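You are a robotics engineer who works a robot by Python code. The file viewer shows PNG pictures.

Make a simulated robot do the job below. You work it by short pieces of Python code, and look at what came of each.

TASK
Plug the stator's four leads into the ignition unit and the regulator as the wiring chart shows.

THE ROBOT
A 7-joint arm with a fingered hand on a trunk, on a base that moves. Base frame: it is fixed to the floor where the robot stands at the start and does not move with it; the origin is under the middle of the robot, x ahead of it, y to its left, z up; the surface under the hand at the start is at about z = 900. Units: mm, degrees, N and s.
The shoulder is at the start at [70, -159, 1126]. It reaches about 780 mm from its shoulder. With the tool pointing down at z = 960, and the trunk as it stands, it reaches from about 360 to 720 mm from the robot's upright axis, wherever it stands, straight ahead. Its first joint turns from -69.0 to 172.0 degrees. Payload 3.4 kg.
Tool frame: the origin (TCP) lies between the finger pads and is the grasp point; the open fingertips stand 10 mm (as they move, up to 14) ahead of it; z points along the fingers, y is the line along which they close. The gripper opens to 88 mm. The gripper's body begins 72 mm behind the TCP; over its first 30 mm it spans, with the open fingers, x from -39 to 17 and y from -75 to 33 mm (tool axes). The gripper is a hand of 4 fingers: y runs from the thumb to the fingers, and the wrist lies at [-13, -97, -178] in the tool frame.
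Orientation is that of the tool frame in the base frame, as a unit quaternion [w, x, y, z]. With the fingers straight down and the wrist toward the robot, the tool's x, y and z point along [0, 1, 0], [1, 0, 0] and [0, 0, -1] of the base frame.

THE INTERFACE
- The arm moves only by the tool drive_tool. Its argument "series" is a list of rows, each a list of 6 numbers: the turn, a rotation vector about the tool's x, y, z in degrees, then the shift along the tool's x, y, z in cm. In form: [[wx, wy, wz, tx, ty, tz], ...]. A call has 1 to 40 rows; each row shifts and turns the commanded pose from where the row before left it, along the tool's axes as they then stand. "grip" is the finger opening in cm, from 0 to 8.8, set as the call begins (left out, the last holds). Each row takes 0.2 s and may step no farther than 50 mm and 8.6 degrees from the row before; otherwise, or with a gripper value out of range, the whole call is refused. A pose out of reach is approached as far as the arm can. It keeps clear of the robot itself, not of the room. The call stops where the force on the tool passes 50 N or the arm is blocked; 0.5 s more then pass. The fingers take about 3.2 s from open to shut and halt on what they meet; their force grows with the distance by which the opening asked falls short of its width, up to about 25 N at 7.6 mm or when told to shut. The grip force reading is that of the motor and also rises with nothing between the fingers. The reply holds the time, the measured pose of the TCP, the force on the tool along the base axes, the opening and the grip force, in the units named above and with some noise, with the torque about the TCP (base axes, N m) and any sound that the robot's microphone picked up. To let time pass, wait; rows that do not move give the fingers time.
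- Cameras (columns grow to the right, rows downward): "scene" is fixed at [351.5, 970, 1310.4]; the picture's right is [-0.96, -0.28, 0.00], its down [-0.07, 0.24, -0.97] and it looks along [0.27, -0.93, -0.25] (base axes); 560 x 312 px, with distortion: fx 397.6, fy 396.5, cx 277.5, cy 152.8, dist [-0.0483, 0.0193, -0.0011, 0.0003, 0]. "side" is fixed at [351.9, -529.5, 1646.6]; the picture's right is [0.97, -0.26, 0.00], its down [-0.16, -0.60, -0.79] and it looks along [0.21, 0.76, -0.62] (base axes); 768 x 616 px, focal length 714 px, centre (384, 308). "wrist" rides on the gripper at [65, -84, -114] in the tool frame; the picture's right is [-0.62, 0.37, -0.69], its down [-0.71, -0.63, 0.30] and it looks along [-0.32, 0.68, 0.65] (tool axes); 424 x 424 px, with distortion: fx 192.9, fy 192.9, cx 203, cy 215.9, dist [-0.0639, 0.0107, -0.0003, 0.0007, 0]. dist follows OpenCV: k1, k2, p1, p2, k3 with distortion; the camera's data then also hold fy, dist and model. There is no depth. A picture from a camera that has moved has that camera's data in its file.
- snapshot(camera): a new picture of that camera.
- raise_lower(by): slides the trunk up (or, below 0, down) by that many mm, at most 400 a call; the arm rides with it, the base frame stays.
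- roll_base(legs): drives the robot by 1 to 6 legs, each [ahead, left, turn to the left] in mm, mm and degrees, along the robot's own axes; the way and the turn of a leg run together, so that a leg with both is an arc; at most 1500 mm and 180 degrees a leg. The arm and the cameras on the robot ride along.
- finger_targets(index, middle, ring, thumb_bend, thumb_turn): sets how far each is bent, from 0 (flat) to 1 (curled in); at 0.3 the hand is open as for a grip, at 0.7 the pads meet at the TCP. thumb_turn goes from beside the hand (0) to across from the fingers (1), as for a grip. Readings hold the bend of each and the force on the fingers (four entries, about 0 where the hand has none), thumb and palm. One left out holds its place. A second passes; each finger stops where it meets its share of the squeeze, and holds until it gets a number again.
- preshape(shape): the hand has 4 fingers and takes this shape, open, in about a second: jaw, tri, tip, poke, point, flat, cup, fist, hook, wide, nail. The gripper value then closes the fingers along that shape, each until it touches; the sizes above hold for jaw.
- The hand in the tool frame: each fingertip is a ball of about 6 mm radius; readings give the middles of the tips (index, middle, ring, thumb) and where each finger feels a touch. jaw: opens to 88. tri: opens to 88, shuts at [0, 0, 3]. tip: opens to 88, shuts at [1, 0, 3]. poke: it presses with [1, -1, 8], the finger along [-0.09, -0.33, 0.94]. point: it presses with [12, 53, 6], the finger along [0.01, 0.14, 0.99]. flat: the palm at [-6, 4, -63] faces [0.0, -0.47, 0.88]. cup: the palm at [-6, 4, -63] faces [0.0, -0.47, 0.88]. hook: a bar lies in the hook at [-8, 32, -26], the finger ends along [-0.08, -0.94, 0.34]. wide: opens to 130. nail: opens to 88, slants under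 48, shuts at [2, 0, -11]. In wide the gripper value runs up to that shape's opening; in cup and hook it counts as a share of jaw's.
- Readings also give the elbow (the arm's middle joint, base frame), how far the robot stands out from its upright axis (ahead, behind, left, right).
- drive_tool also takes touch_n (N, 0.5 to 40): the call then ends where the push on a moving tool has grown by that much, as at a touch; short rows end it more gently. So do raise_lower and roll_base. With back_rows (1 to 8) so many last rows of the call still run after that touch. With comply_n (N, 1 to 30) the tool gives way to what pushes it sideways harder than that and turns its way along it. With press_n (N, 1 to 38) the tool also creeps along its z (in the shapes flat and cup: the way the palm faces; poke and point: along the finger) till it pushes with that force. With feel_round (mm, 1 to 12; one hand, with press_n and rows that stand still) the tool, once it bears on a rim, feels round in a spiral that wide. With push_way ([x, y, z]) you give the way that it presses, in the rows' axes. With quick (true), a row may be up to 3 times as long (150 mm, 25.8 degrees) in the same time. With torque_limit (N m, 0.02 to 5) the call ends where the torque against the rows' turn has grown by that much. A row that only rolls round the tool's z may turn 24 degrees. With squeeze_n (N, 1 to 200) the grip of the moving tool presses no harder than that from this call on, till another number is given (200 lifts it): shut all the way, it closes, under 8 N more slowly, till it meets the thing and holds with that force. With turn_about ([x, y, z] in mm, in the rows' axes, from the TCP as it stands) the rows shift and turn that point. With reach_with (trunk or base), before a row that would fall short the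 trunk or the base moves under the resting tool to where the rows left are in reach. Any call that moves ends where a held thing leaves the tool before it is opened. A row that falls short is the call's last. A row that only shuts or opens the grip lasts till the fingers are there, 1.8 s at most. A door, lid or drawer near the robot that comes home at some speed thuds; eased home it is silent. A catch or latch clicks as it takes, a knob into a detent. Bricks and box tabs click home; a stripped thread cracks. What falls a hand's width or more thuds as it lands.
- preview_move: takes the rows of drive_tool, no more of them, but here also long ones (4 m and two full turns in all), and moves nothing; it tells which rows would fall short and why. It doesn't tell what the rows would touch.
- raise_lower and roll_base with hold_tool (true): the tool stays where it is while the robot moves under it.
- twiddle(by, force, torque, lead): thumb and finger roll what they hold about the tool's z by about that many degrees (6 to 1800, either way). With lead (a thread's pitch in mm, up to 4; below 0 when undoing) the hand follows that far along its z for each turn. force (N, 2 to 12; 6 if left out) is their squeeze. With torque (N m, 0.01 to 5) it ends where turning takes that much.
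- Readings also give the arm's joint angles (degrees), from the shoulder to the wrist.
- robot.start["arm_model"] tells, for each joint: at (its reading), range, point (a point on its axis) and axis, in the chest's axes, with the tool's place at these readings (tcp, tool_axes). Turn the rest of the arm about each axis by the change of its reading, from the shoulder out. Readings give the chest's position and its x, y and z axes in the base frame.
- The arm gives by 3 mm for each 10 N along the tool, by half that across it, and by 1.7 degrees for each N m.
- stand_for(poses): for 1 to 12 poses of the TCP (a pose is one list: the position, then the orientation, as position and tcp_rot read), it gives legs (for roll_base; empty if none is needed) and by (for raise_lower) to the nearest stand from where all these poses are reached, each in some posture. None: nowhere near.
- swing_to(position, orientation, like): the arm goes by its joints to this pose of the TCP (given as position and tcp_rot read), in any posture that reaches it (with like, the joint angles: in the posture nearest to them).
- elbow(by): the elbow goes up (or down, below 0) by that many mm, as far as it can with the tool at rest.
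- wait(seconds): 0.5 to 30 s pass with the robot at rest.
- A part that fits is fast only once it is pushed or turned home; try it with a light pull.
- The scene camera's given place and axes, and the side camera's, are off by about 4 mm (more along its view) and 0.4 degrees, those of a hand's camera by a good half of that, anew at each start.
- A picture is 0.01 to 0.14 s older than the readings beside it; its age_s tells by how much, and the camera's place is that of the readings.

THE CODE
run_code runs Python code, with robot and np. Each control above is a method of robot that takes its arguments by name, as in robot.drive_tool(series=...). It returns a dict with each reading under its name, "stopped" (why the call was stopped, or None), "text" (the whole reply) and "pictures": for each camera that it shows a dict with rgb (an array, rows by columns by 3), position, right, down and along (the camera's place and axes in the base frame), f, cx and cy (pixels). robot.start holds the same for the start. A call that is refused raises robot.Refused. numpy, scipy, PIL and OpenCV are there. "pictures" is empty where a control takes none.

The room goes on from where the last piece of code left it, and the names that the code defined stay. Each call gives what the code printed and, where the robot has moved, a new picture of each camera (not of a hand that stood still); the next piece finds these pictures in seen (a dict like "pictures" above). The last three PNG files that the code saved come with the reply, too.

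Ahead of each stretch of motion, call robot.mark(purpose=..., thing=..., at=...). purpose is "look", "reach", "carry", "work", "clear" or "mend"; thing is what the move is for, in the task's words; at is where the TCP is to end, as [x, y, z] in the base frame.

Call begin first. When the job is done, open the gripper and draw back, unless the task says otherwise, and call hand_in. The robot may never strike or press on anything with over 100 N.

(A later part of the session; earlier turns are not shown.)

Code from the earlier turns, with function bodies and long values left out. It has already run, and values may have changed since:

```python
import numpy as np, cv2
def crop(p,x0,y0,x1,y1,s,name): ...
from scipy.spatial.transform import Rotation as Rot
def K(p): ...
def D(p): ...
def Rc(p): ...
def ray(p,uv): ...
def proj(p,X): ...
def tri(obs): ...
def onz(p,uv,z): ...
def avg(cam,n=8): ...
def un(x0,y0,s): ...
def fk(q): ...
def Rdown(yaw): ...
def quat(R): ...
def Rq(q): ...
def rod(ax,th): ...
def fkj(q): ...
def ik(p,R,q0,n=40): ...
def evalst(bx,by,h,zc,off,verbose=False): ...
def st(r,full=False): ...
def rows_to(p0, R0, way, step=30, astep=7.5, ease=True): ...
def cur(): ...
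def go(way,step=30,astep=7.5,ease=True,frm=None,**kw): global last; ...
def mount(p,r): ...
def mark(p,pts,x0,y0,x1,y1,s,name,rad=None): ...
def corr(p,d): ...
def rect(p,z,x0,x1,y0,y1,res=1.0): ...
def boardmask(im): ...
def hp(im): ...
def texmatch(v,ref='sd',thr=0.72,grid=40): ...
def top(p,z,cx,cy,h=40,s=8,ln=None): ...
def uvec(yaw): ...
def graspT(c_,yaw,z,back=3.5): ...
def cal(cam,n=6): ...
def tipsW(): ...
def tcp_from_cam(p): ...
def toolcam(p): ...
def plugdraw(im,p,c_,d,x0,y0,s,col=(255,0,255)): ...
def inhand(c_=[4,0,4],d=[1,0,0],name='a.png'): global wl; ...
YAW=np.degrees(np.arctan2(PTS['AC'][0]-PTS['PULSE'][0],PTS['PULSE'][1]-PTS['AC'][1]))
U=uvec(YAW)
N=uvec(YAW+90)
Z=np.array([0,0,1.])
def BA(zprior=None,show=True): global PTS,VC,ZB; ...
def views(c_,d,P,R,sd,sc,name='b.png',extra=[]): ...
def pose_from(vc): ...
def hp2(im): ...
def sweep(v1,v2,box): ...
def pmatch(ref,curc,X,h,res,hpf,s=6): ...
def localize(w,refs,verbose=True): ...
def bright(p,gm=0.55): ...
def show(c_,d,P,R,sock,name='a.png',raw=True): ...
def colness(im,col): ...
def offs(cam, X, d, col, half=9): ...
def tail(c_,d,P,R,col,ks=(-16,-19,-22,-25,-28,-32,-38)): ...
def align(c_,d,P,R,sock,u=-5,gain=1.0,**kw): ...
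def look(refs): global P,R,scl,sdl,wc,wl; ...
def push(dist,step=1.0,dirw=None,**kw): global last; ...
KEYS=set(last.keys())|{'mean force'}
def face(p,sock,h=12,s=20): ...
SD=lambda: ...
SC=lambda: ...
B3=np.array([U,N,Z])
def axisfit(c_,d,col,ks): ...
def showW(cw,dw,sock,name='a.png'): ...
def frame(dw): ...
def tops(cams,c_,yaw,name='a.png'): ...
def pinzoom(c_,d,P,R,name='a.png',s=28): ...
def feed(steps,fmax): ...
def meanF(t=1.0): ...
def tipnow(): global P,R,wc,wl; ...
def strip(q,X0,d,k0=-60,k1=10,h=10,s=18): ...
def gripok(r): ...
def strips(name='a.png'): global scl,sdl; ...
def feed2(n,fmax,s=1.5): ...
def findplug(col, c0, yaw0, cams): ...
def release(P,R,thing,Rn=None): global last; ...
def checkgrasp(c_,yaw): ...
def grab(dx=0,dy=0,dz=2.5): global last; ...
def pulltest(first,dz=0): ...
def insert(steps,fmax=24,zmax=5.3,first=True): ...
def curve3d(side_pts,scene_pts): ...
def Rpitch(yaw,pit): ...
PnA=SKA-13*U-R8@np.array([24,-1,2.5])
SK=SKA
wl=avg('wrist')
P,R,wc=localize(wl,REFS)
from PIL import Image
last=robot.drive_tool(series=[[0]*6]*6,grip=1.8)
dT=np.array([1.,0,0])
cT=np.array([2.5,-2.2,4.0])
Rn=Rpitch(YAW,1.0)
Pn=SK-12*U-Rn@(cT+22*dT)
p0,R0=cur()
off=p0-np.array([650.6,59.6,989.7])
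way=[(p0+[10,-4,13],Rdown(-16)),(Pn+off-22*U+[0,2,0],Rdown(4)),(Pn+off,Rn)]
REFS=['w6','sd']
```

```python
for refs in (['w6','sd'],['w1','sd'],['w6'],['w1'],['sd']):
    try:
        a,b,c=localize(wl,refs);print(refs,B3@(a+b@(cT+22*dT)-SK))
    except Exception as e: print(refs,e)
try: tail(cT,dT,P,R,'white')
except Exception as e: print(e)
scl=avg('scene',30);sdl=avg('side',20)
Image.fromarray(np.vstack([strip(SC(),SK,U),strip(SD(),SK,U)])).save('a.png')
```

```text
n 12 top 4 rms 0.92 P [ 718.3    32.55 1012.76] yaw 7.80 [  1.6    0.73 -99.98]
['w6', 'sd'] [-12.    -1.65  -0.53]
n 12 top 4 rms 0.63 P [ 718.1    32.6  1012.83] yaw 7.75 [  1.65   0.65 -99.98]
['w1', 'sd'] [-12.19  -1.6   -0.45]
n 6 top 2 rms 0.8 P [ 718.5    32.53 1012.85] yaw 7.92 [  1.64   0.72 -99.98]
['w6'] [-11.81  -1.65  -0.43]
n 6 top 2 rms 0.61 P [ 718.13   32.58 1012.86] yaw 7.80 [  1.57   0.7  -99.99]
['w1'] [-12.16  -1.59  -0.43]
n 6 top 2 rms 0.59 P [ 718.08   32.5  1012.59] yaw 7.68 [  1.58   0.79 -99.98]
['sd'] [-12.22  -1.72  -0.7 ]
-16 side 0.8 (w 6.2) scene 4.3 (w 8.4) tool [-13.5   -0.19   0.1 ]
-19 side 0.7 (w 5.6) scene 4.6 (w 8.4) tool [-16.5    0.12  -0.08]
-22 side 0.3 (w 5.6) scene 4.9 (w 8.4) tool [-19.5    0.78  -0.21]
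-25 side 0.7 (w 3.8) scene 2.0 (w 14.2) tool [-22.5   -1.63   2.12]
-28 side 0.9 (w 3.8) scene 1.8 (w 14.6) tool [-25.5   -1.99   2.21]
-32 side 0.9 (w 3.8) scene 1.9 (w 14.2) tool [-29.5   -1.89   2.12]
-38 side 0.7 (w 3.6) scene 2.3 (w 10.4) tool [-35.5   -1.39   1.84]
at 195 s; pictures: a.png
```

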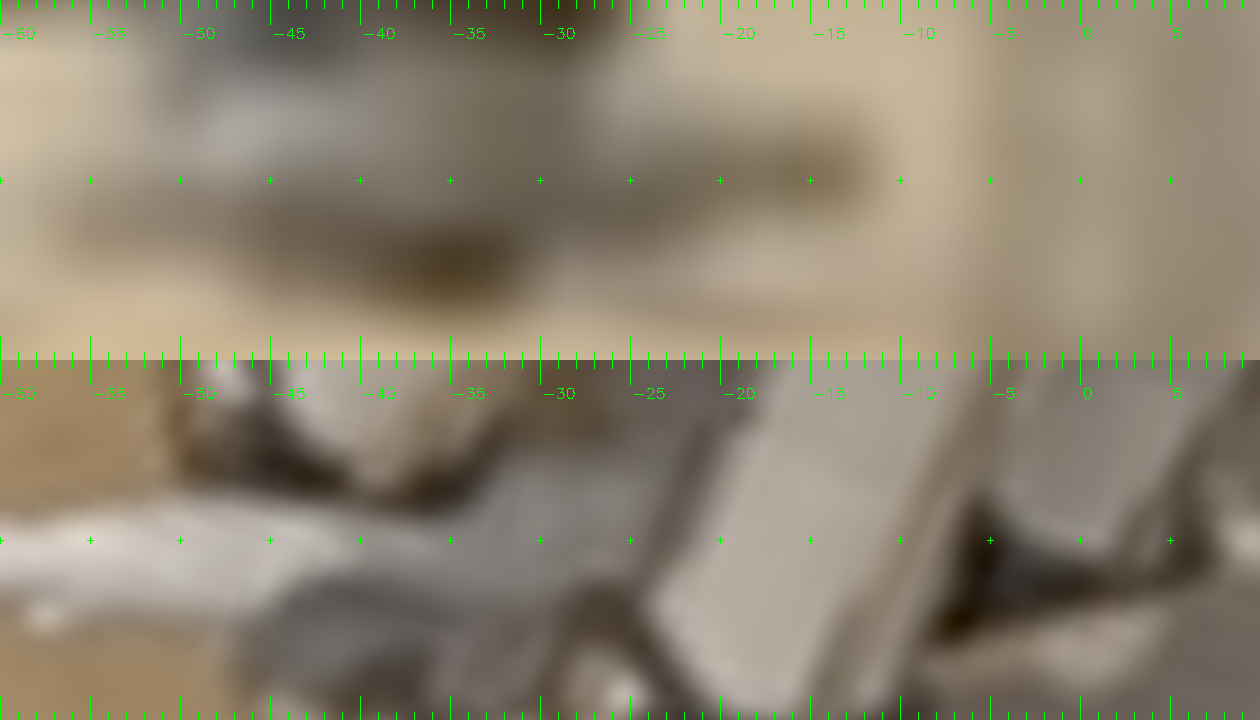

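```python
REFS=['w1','sd','w6']
P,R,wc=localize(wl,REFS)
cT=np.array([2.3,-2.6,3.3])
print(B3@(P+R@(cT+22*dT)-SK))
Rn=Rpitch(YAW,1.0)
Pn=SK-0.1*N+0.2*Z-3*U-Rn@(cT+22*dT)
robot.mark(purpose='carry',thing='white lead plug to regulator AC',at=[float(v) for v in Pn])
go([(Pn,Rn)],step=5,astep=4,frm=(P,R),grip=0,squeeze_n=18)
look(REFS);show(cT,dT,P,R,SK);strips('b.png')
```

```text
n 18 top 6 rms 0.88 P [ 718.22   32.62 1012.9 ] yaw 7.81 [  1.68   0.61 -99.98]
[-12.27  -1.17   0.33]
t 196.4 stop None pos [728.4, 35.5, 1014.0] yaw 8.7 z [0.018, -0.003, -1.0] F [0.0, 0.3, -0.1] w 3.3 ff [6.6, 9.3, 0.0, 0.1, 16.8, 0.0]
n 16 top 9 rms 0.98 P [ 727.56   34.   1012.35] yaw 8.60 [  1.76  -0.27 -99.98]
[[8.0, 5.9, 3.1], [-8.1, 7.5, 3.4], [-21.0, -2.9, -55.8], [-2.5, -10.8, 2.3]] [[8.1, 3.2, 4.1], [-7.2, 4.2, 4.6], None, [-1.7, -6.7, 4.3]] 18.8
tip rel socket (u,n,z) [-2.87 -0.85 -0.26] dir yaw/pitch [0.3  0.97]
at 196 s; pictures: scene, wrist, side, a.png, b.png
```

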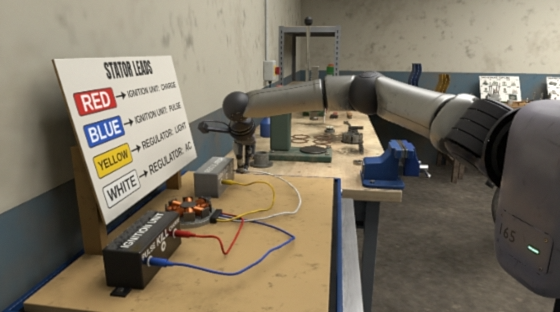

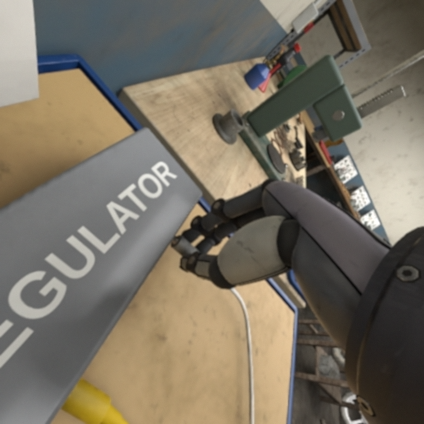

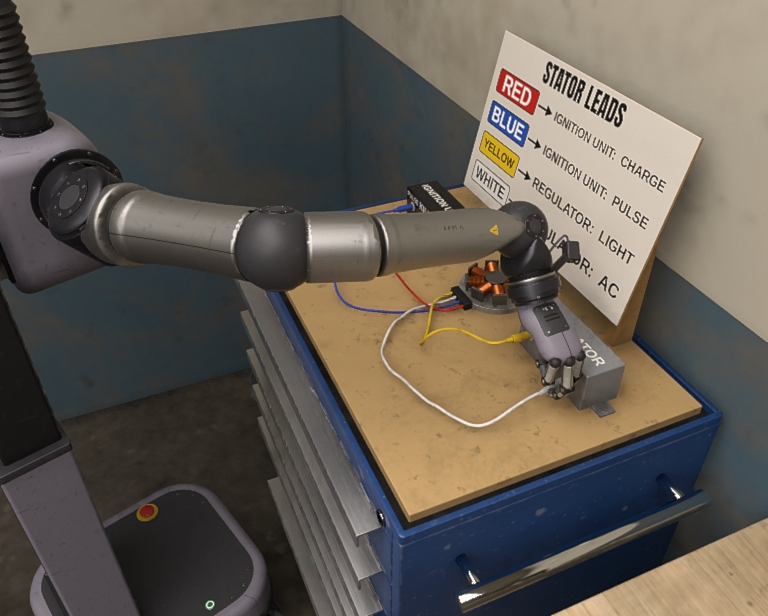

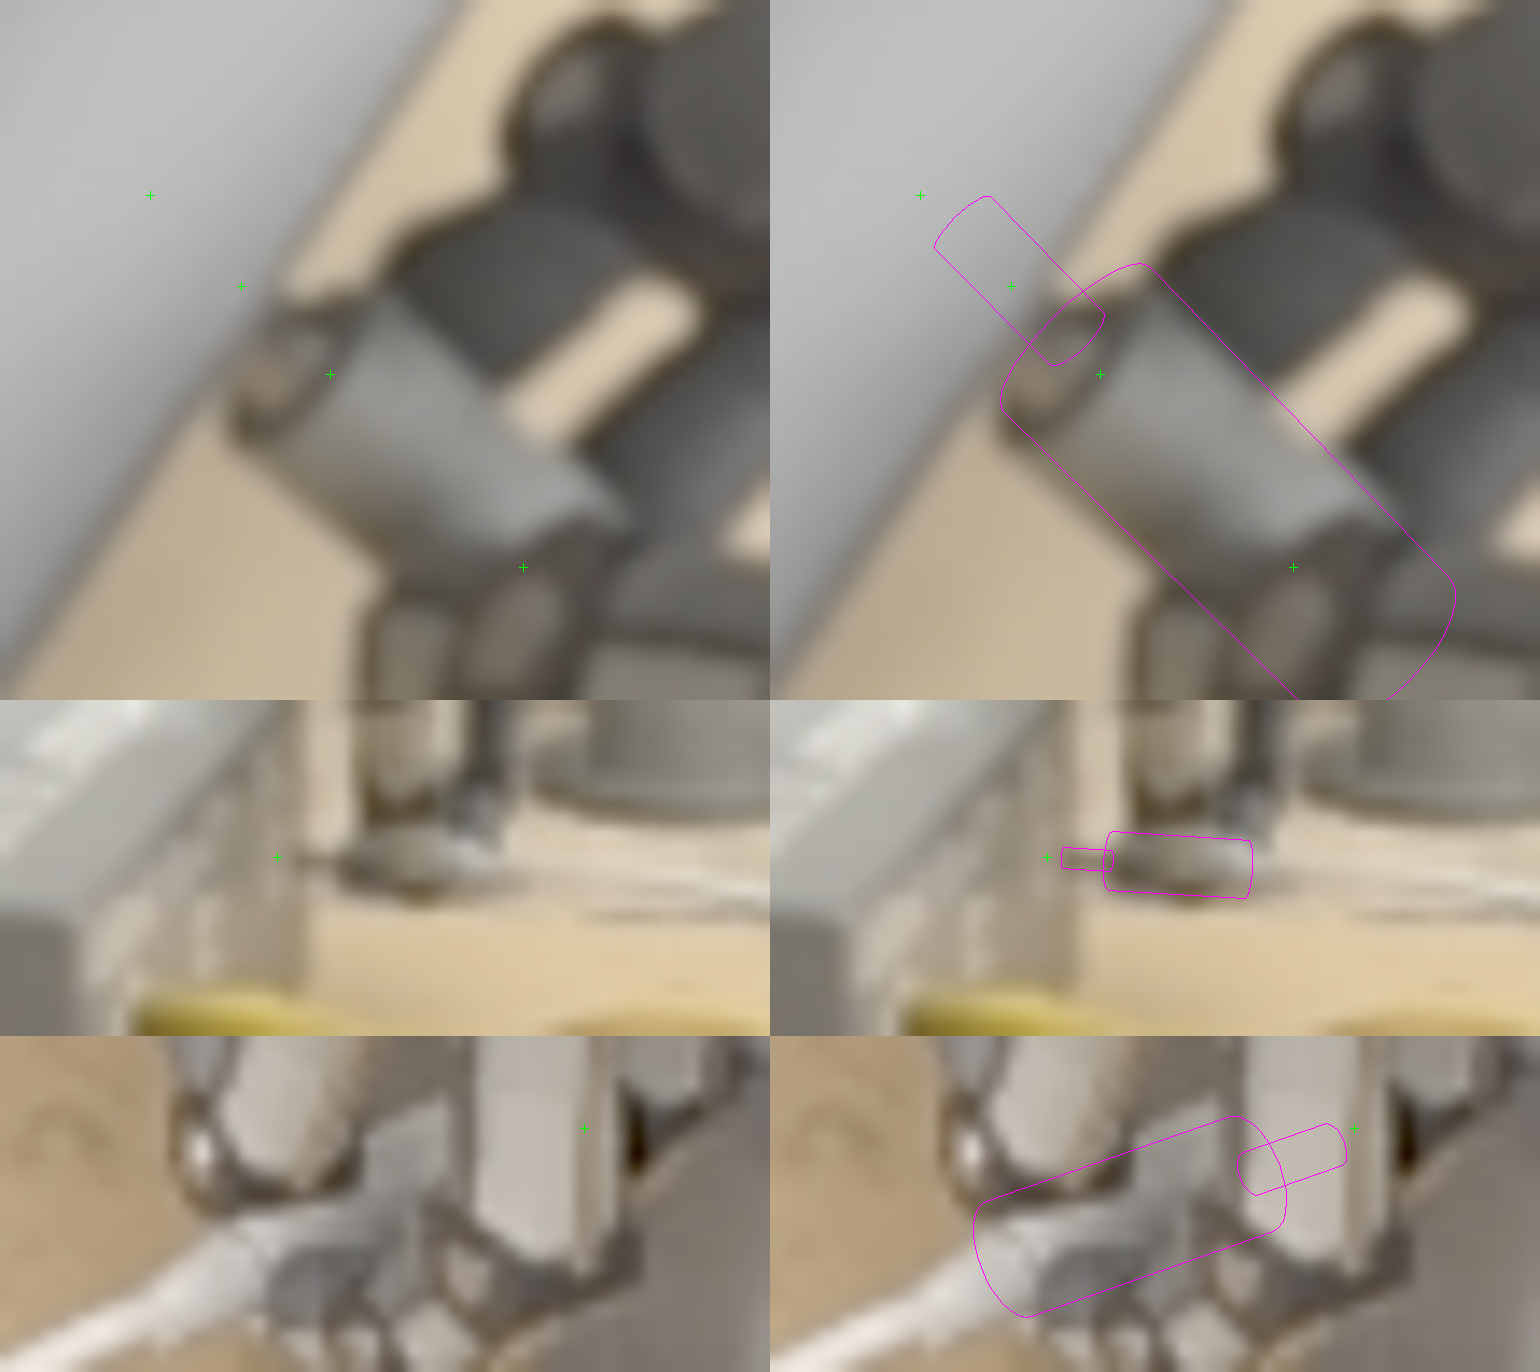

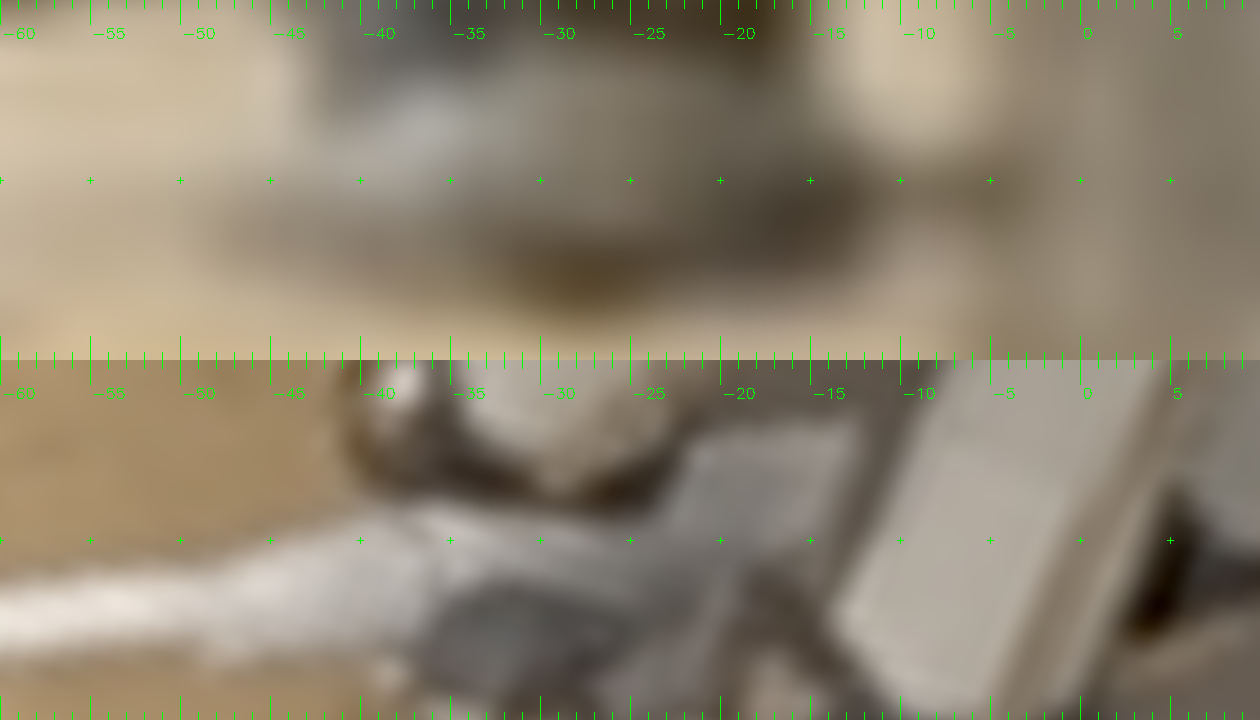

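```python
cT=np.array([1.9,-2.7,3.7]);dT=np.array([1,-0.15,0.0]);dT/=np.linalg.norm(dT)
show(cT,dT,P,R,SK);tail(cT,dT,P,R,'white')
print(last['bend'],last['finger forces'])
```

```text
tip rel socket (u,n,z) [-3.52  2.51 -0.69] dir yaw/pitch [8.83 0.92]
-16 side 0.9 (w 6.8) scene 1.8 (w 5.0) tool [-13.89  -0.12   1.83]
-19 side 0.8 (w 5.8) scene 4.0 (w 8.6) tool [-16.66   1.68  -0.04]
-22 side 0.6 (w 5.4) scene 4.1 (w 9.4) tool [-19.59   2.31   0.  ]
-25 side 0.8 (w 4.4) scene 3.5 (w 9.0) tool [-22.64   2.23   0.44]
-28 side 1.3 (w 3.8) scene 3.9 (w 10.2) tool [-25.64   2.43  -0.13]
-32 side 1.5 (w 3.6) scene 2.2 (w 10.6) tool [-29.77   1.86   1.29]
-38 side 1.5 (w 3.6) scene 0.6 (w 14.2) tool [-35.86   1.77   2.7 ]
[0.7, 0.68, 1.0, 0.66, 1.0] [6.6, 9.3, 0.0, 0.1, 16.8, 0.0]
at 196 s; pictures: a.png
```

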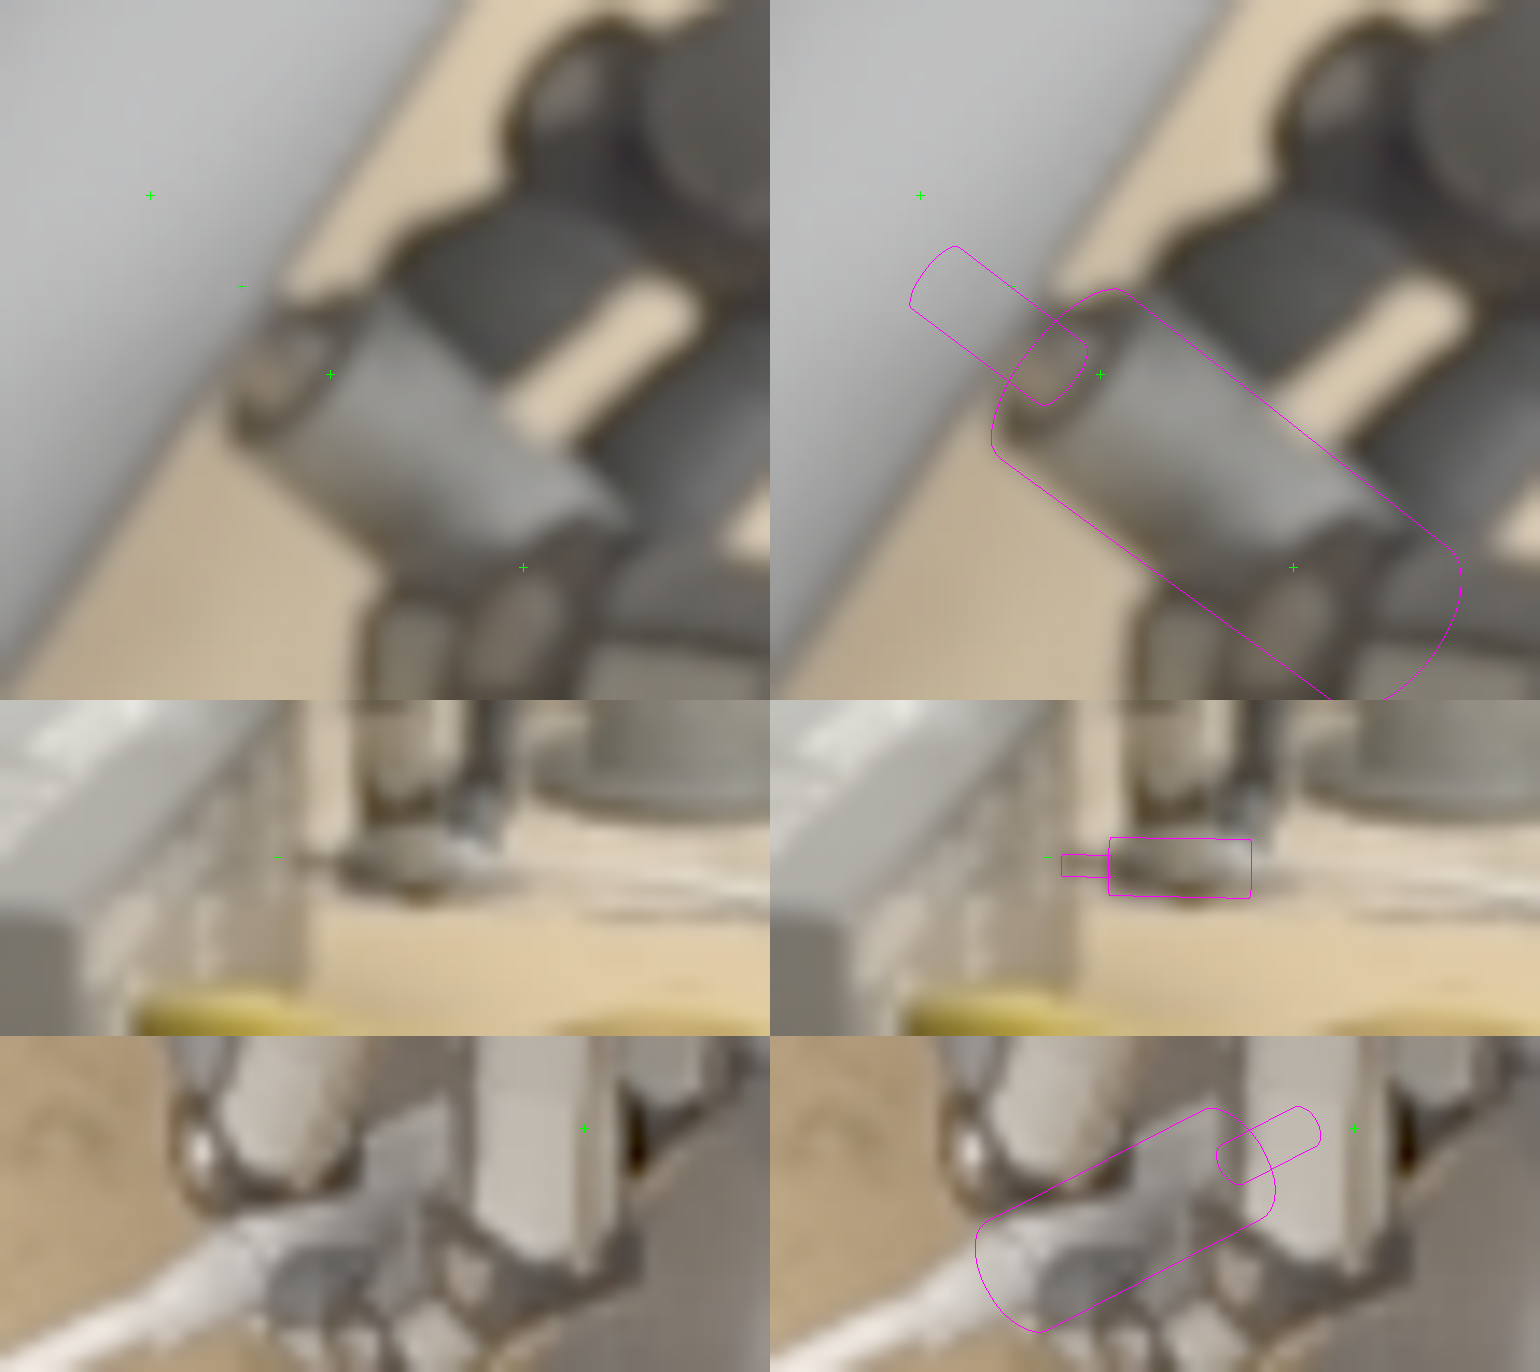

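```python
cT=np.array([1.3,-3.15,3.0]);dT=np.array([1,-0.12,-0.01]);dT/=np.linalg.norm(dT)
show(cT,dT,P,R,SK);tail(cT,dT,P,R,'white')
```

```text
tip rel socket (u,n,z) [-4.05  2.31  0.22] dir yaw/pitch [7.14 1.5 ]
-16 side -0.3 (w 6.6) scene 2.0 (w 5.6) tool [-14.42   0.24   1.49]
-19 side -0.4 (w 5.8) scene 4.0 (w 8.6) tool [-17.26   1.9   -0.13]
-22 side -0.7 (w 5.2) scene 3.7 (w 8.2) tool [-20.22   2.37   0.27]
-25 side -0.2 (w 4.0) scene 3.6 (w 10.0) tool [-23.26   2.24   0.21]
-28 side 0.0 (w 3.6) scene 3.9 (w 10.2) tool [-26.26   2.48  -0.09]
-32 side 0.1 (w 3.6) scene 2.0 (w 11.2) tool [-30.35   1.77   1.59]
-38 side -0.0 (w 3.6) scene 0.7 (w 14.0) tool [-36.38   1.84   2.74]
at 196 s; pictures: a.png
```

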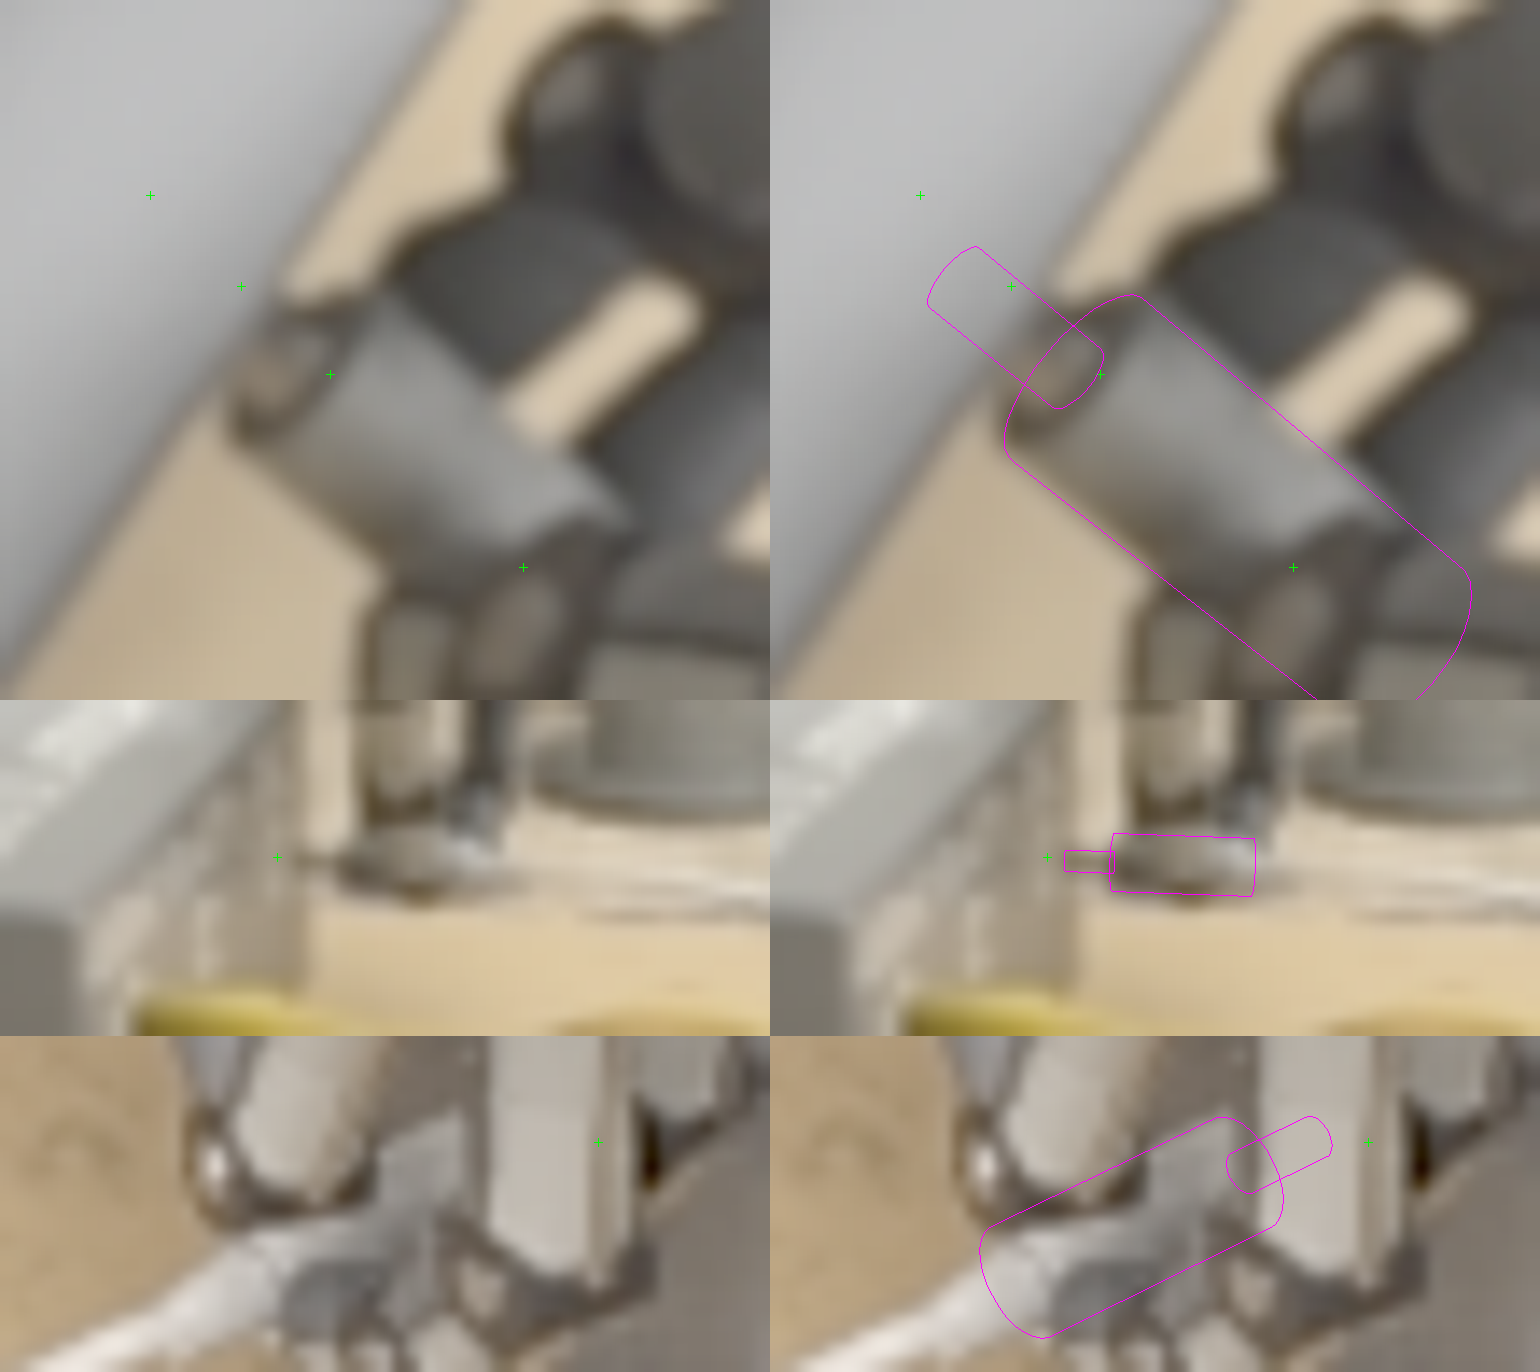

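```python
for a,b in [((506,31),(53,59)),((701,138),(171,55)),((617,325),(197,157)),((463,183),(107,223))]:
    try:
        X=tri([(SD(),a),(SC(),b)])
    except Exception as e:
        X=tri(SD(),a,SC(),b)
    X0=X[0] if isinstance(X,tuple) else X
    print(X,B3@(np.array(X0)-SK))
```

```text
(array([ 825.9 ,  503.24, 1301.77]), [0.3, 0.3]) [137.82 446.58 292.05]
(array([ 884.96,   88.84, 1303.41]), [0.1, 0.1]) [136.46  28.   293.7 ]
(array([ 832.65,   80.94, 1049.36]), [1.7, 1.7]) [83.55 27.72 39.64]
(array([ 770.65,  494.59, 1051.77]), [0.5, 0.5]) [ 81.9  445.99  42.05]
at 196 s; pictures: none, as the robot has not moved
```

```python
Rn=Rot.from_rotvec([0,0,np.radians(-6.5)]).as_matrix()@R
Pn=SK-0.3*N+0.3*Z-2.7*U-Rn@(cT+22*dT)
go([(Pn,Rn)],step=4,astep=3,frm=(P,R))
look(REFS);show(cT,dT,P,R,SK);strips('b.png')
```

```text
t 197.8 stop None pos [727.5, 34.7, 1014.7] yaw 1.9 z [0.016, 0.0, -1.0] F [0.4, -0.1, -0.1] w 3.0 ff [7.2, 8.5, 0.0, 0.0, 16.4, 0.0]
n 14 top 9 rms 1.14 P [ 728.64   34.02 1012.76] yaw 1.82 [  1.42  -0.31 -99.99]
[[8.0, 5.9, 3.1], [-6.1, 7.8, 2.2], [-21.0, -2.9, -55.8], [0.3, -10.3, 2.1]] [[8.8, 2.9, 4.1], [-6.3, 4.0, 4.6], None, [0.2, -7.5, 3.4]] 17.6
tip rel socket (u,n,z) [-2.46 -0.59  0.57] dir yaw/pitch [0.37 1.35]
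at 198 s; pictures: scene, wrist, side, a.png, b.png
```

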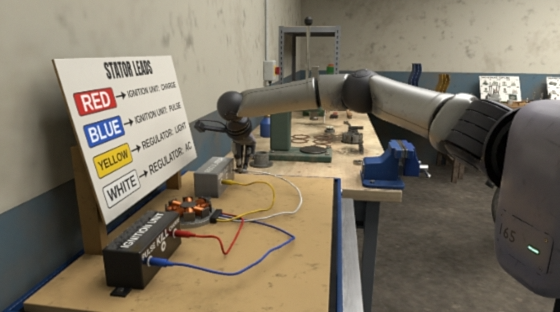

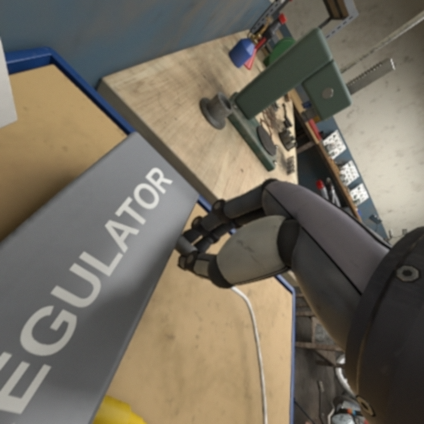

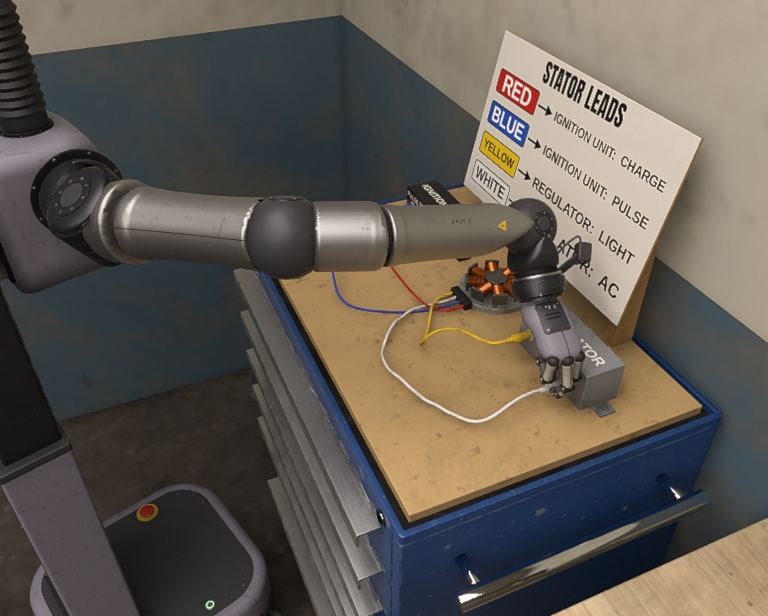

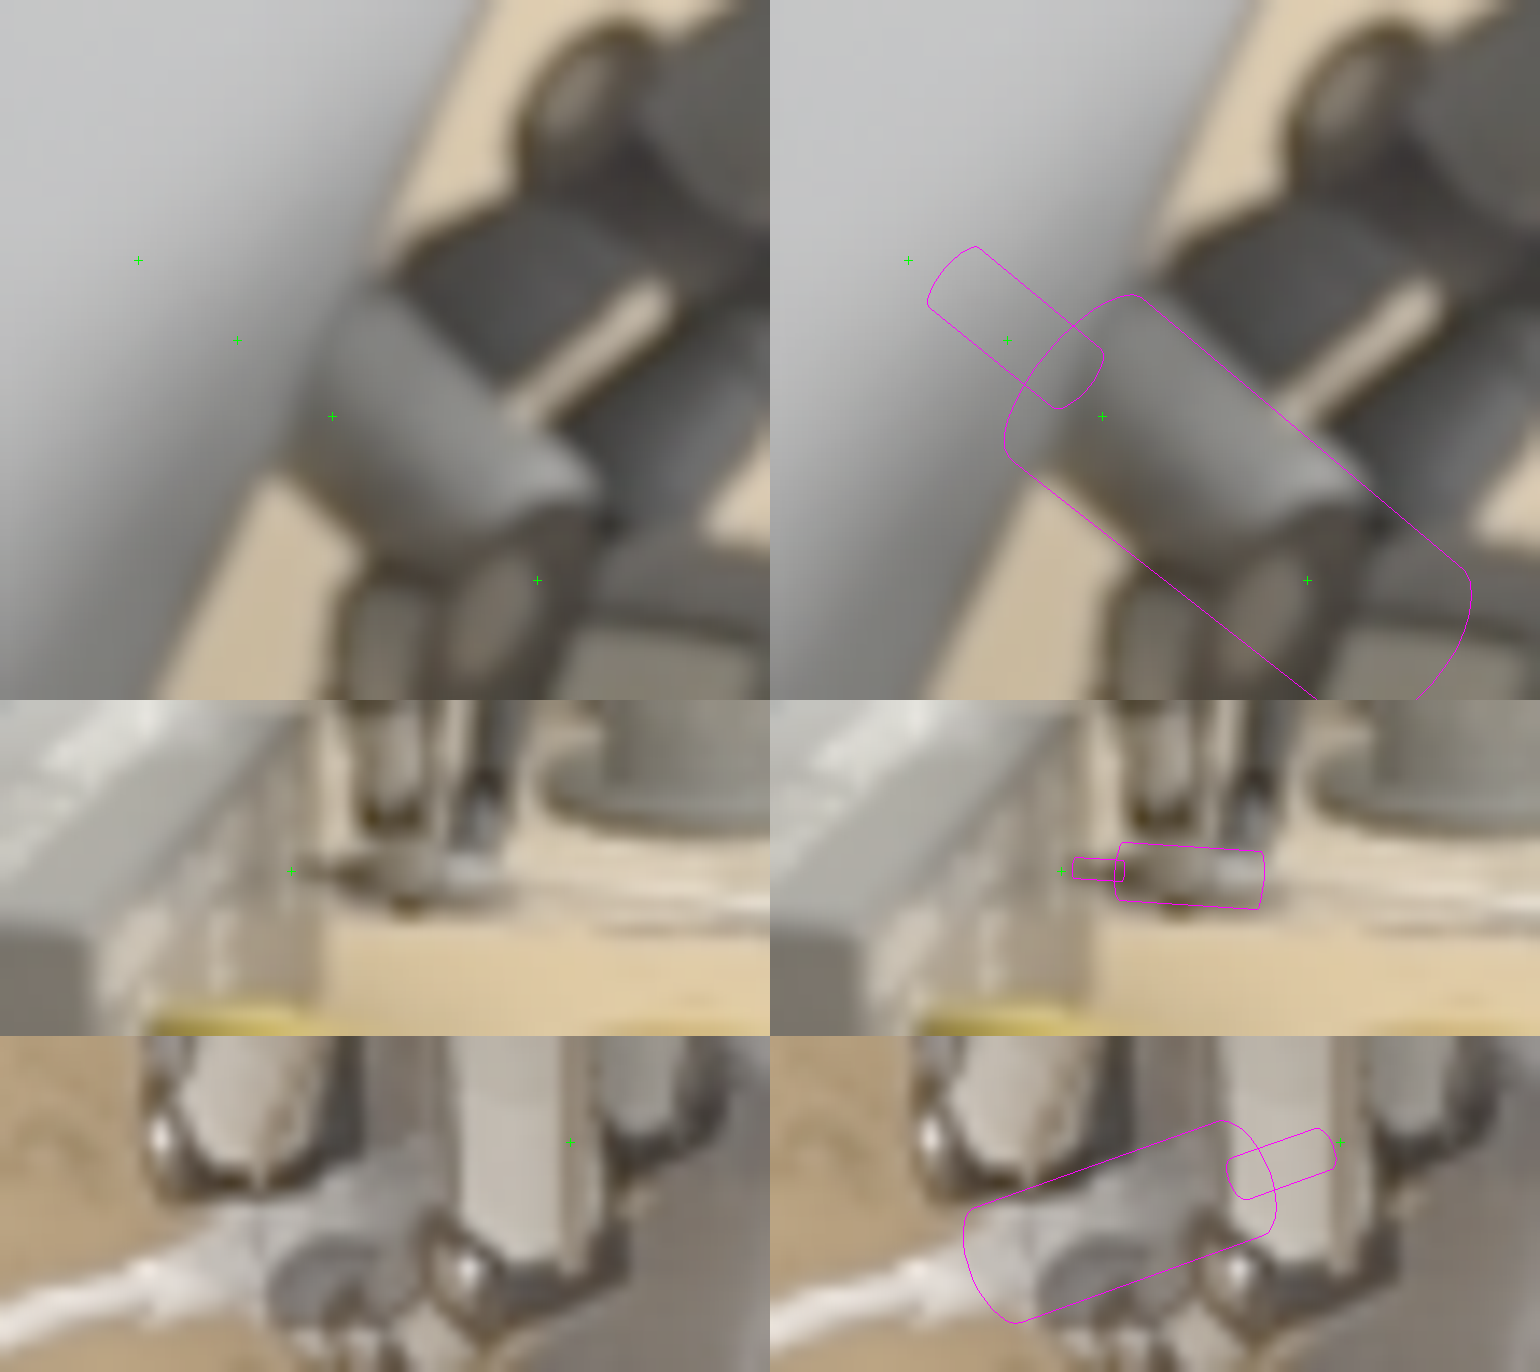

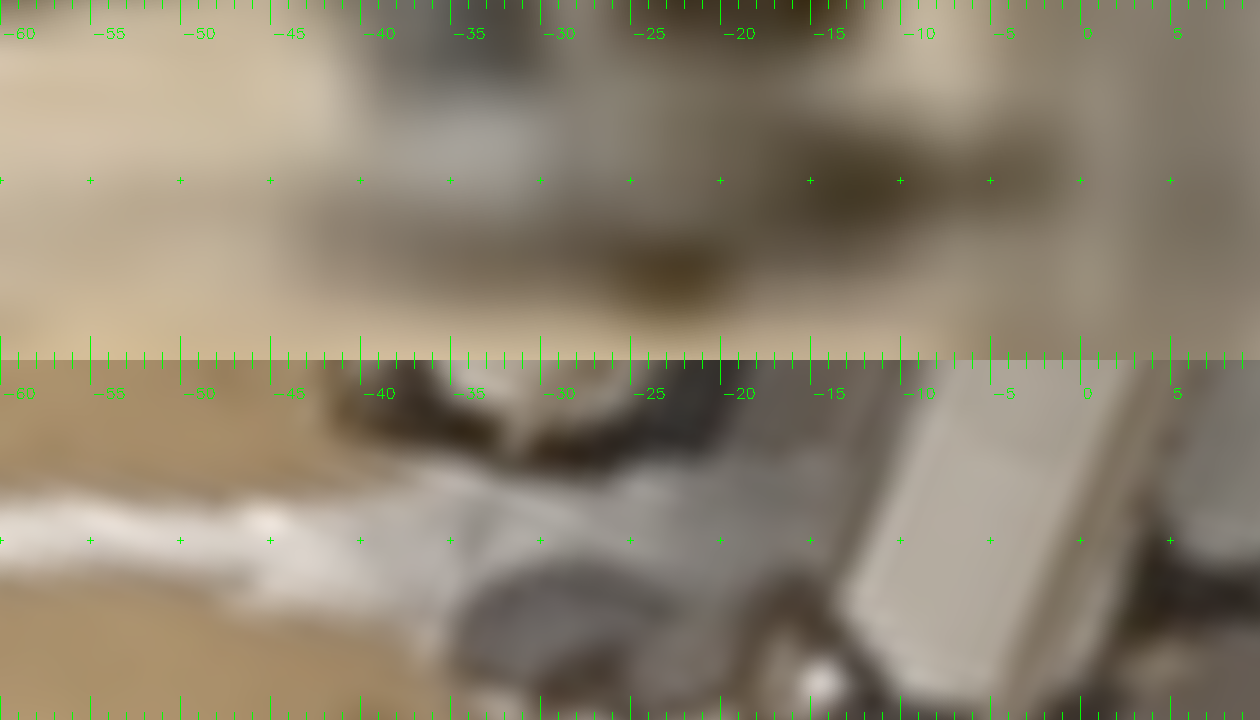

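```python
cT=np.array([3.1,-3.1,3.1]);dT=np.array([1,-0.09,-0.01]);dT/=np.linalg.norm(dT)
show(cT,dT,P,R,SK);tail(cT,dT,P,R,'white')
for refs in (['w6'],['w1'],['sd']):
    a,b,c=localize(wl,refs);print(refs,B3@(a+b@(cT+22*dT)-SK))
```

```text
tip rel socket (u,n,z) [-0.68 -1.49  0.5 ] dir yaw/pitch [-1.33  1.36]
-16 side -0.0 (w 7.4) scene 2.6 (w 6.4) tool [-12.7    0.11   1.1 ]
-19 side -0.2 (w 6.0) scene 4.3 (w 7.4) tool [-15.58   1.69  -0.26]
-22 side -0.0 (w 5.8) scene 4.6 (w 8.6) tool [-18.57   2.    -0.5 ]
-25 side 0.5 (w 4.0) scene 2.0 (w 12.0) tool [-21.74  -0.02   1.48]
-28 side 0.8 (w 3.4) scene 3.2 (w 11.0) tool [-24.69   0.75   0.46]
-32 side 1.2 (w 3.8) scene 4.1 (w 9.8) tool [-28.66   1.36  -0.37]
-38 side 0.8 (w 3.6) scene 2.3 (w 14.2) tool [-34.71   0.97   1.32]
n 5 top 3 rms 0.98 P [ 729.     33.94 1012.85] yaw 1.91 [  1.44  -0.44 -99.99]
['w6'] [-0.34 -1.59  0.59]
n 4 top 3 rms 0.71 P [ 728.57   34.05 1012.79] yaw 1.78 [  1.37  -0.25 -99.99]
['w1'] [-0.74 -1.46  0.52]
n 6 top 3 rms 0.41 P [ 728.58   34.21 1012.9 ] yaw 1.86 [  1.64   0.04 -99.99]
['sd'] [-0.7  -1.26  0.72]
at 198 s; pictures: a.png
```

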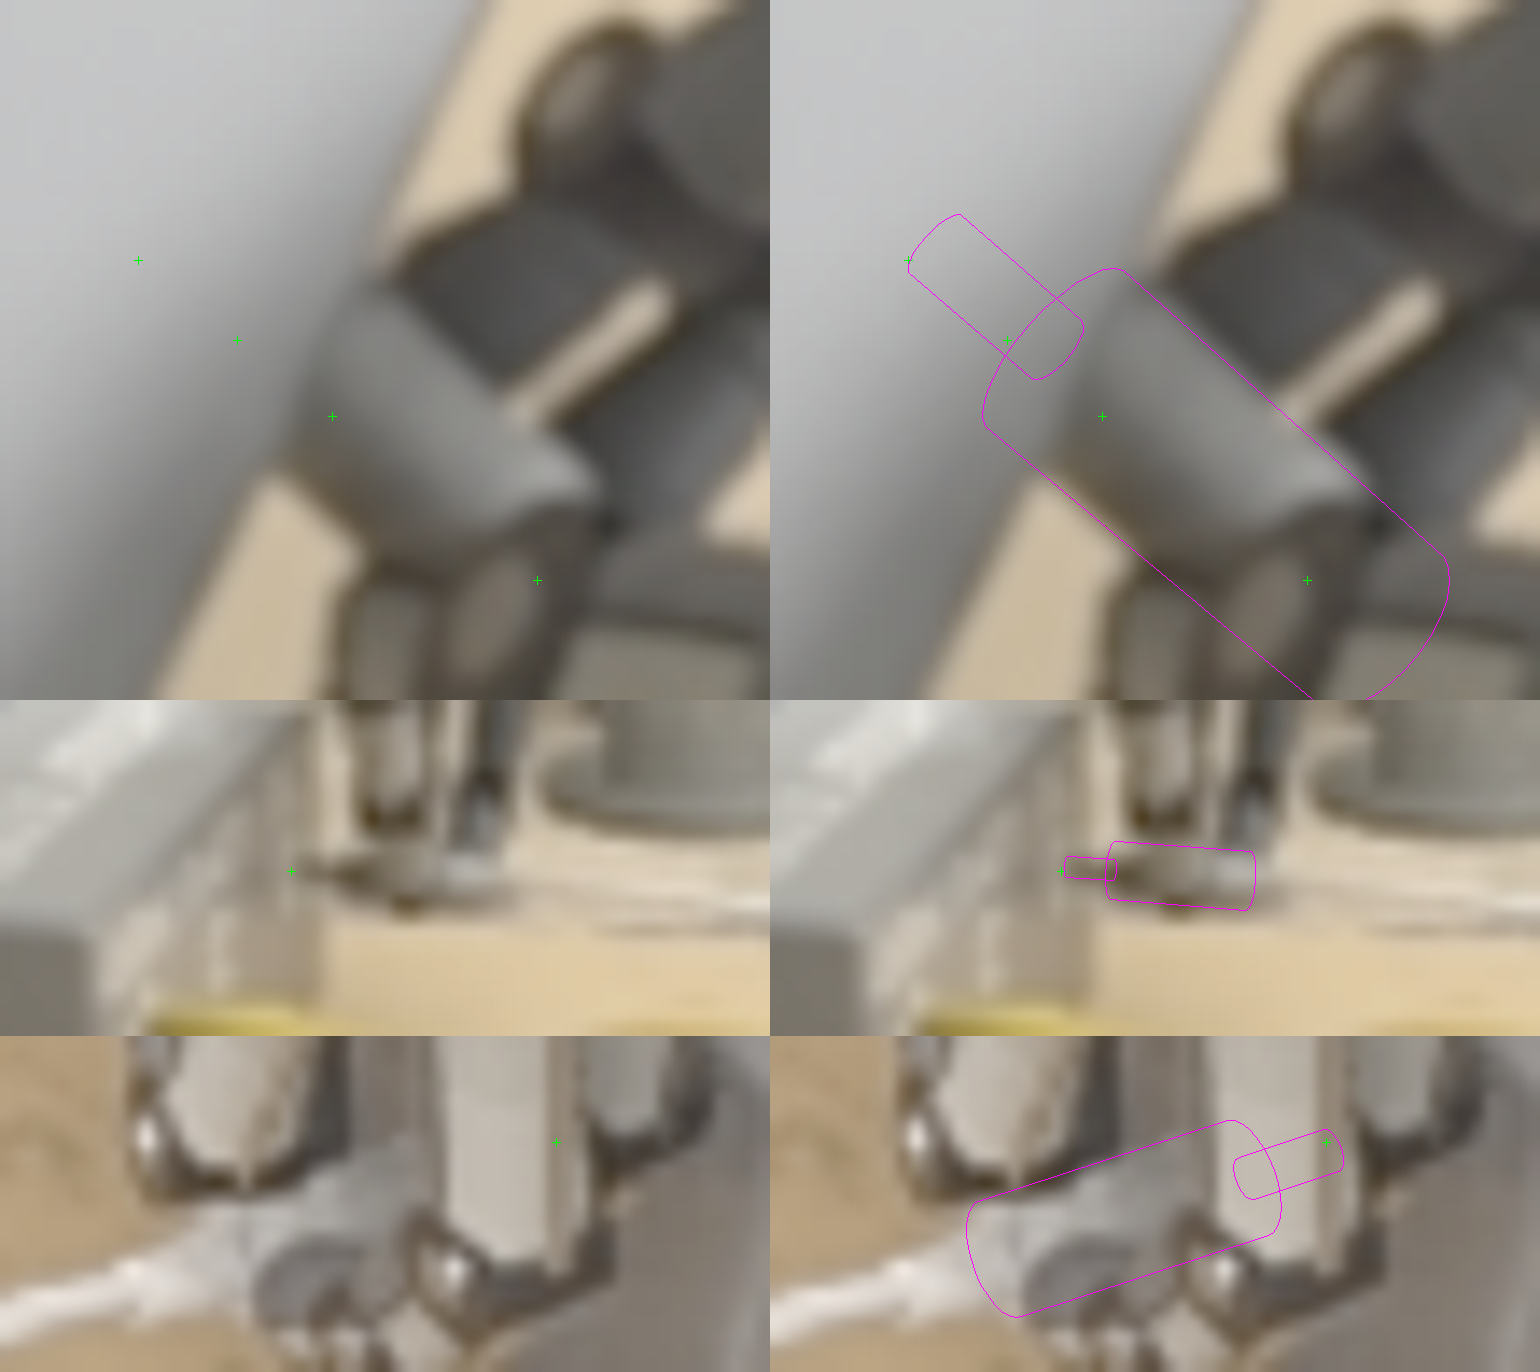

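```python
robot.mark(purpose='work',thing='white lead plug into regulator AC',at=[float(v) for v in P+12*U+1.0*N])
d1=R.T@(0.3*U+1.05*N-0.45*Z)/10;d2=R.T@(1.6*U-0.1*Z)/10
last=robot.drive_tool(series=[[0,0,0]+d1.tolist()]+[[0,0,0]+d2.tolist()]*3+[[0]*6]*2);st(last);print(B3@np.array(last['mean force']),{k:v for k,v in last.items() if k not in KEYS})
look(REFS);show(cT,dT,P,R,SK);strips('b.png')
```

```text
t 198.9 stop stopped in row 3: the held thing left the tool; the commanded pose is now the measured one pos [731.9, 36.5, 1014.4] yaw 1.9 z [0.016, 0.0, -1.0] F [-0.1, 1.3, -0.3] w 0.0 ff [0.1, 0.1, 0.1, 0.0, 0.1, 0.0]
Traceback (most recent call last):
  File "code94", line 3, in <module>
    last=robot.drive_tool(series=[[0,0,0]+d1.tolist()]+[[0,0,0]+d2.tolist()]*3+[[0]*6]*2);st(last);print(B3@np.array(last['mean force']),{k:v for k,v in last.items() if k not in KEYS})
                                                                                                                     ~~~~^^^^^^^^^^^^^^
KeyError: 'mean force'
at 199 s; pictures: scene, wrist, side
```

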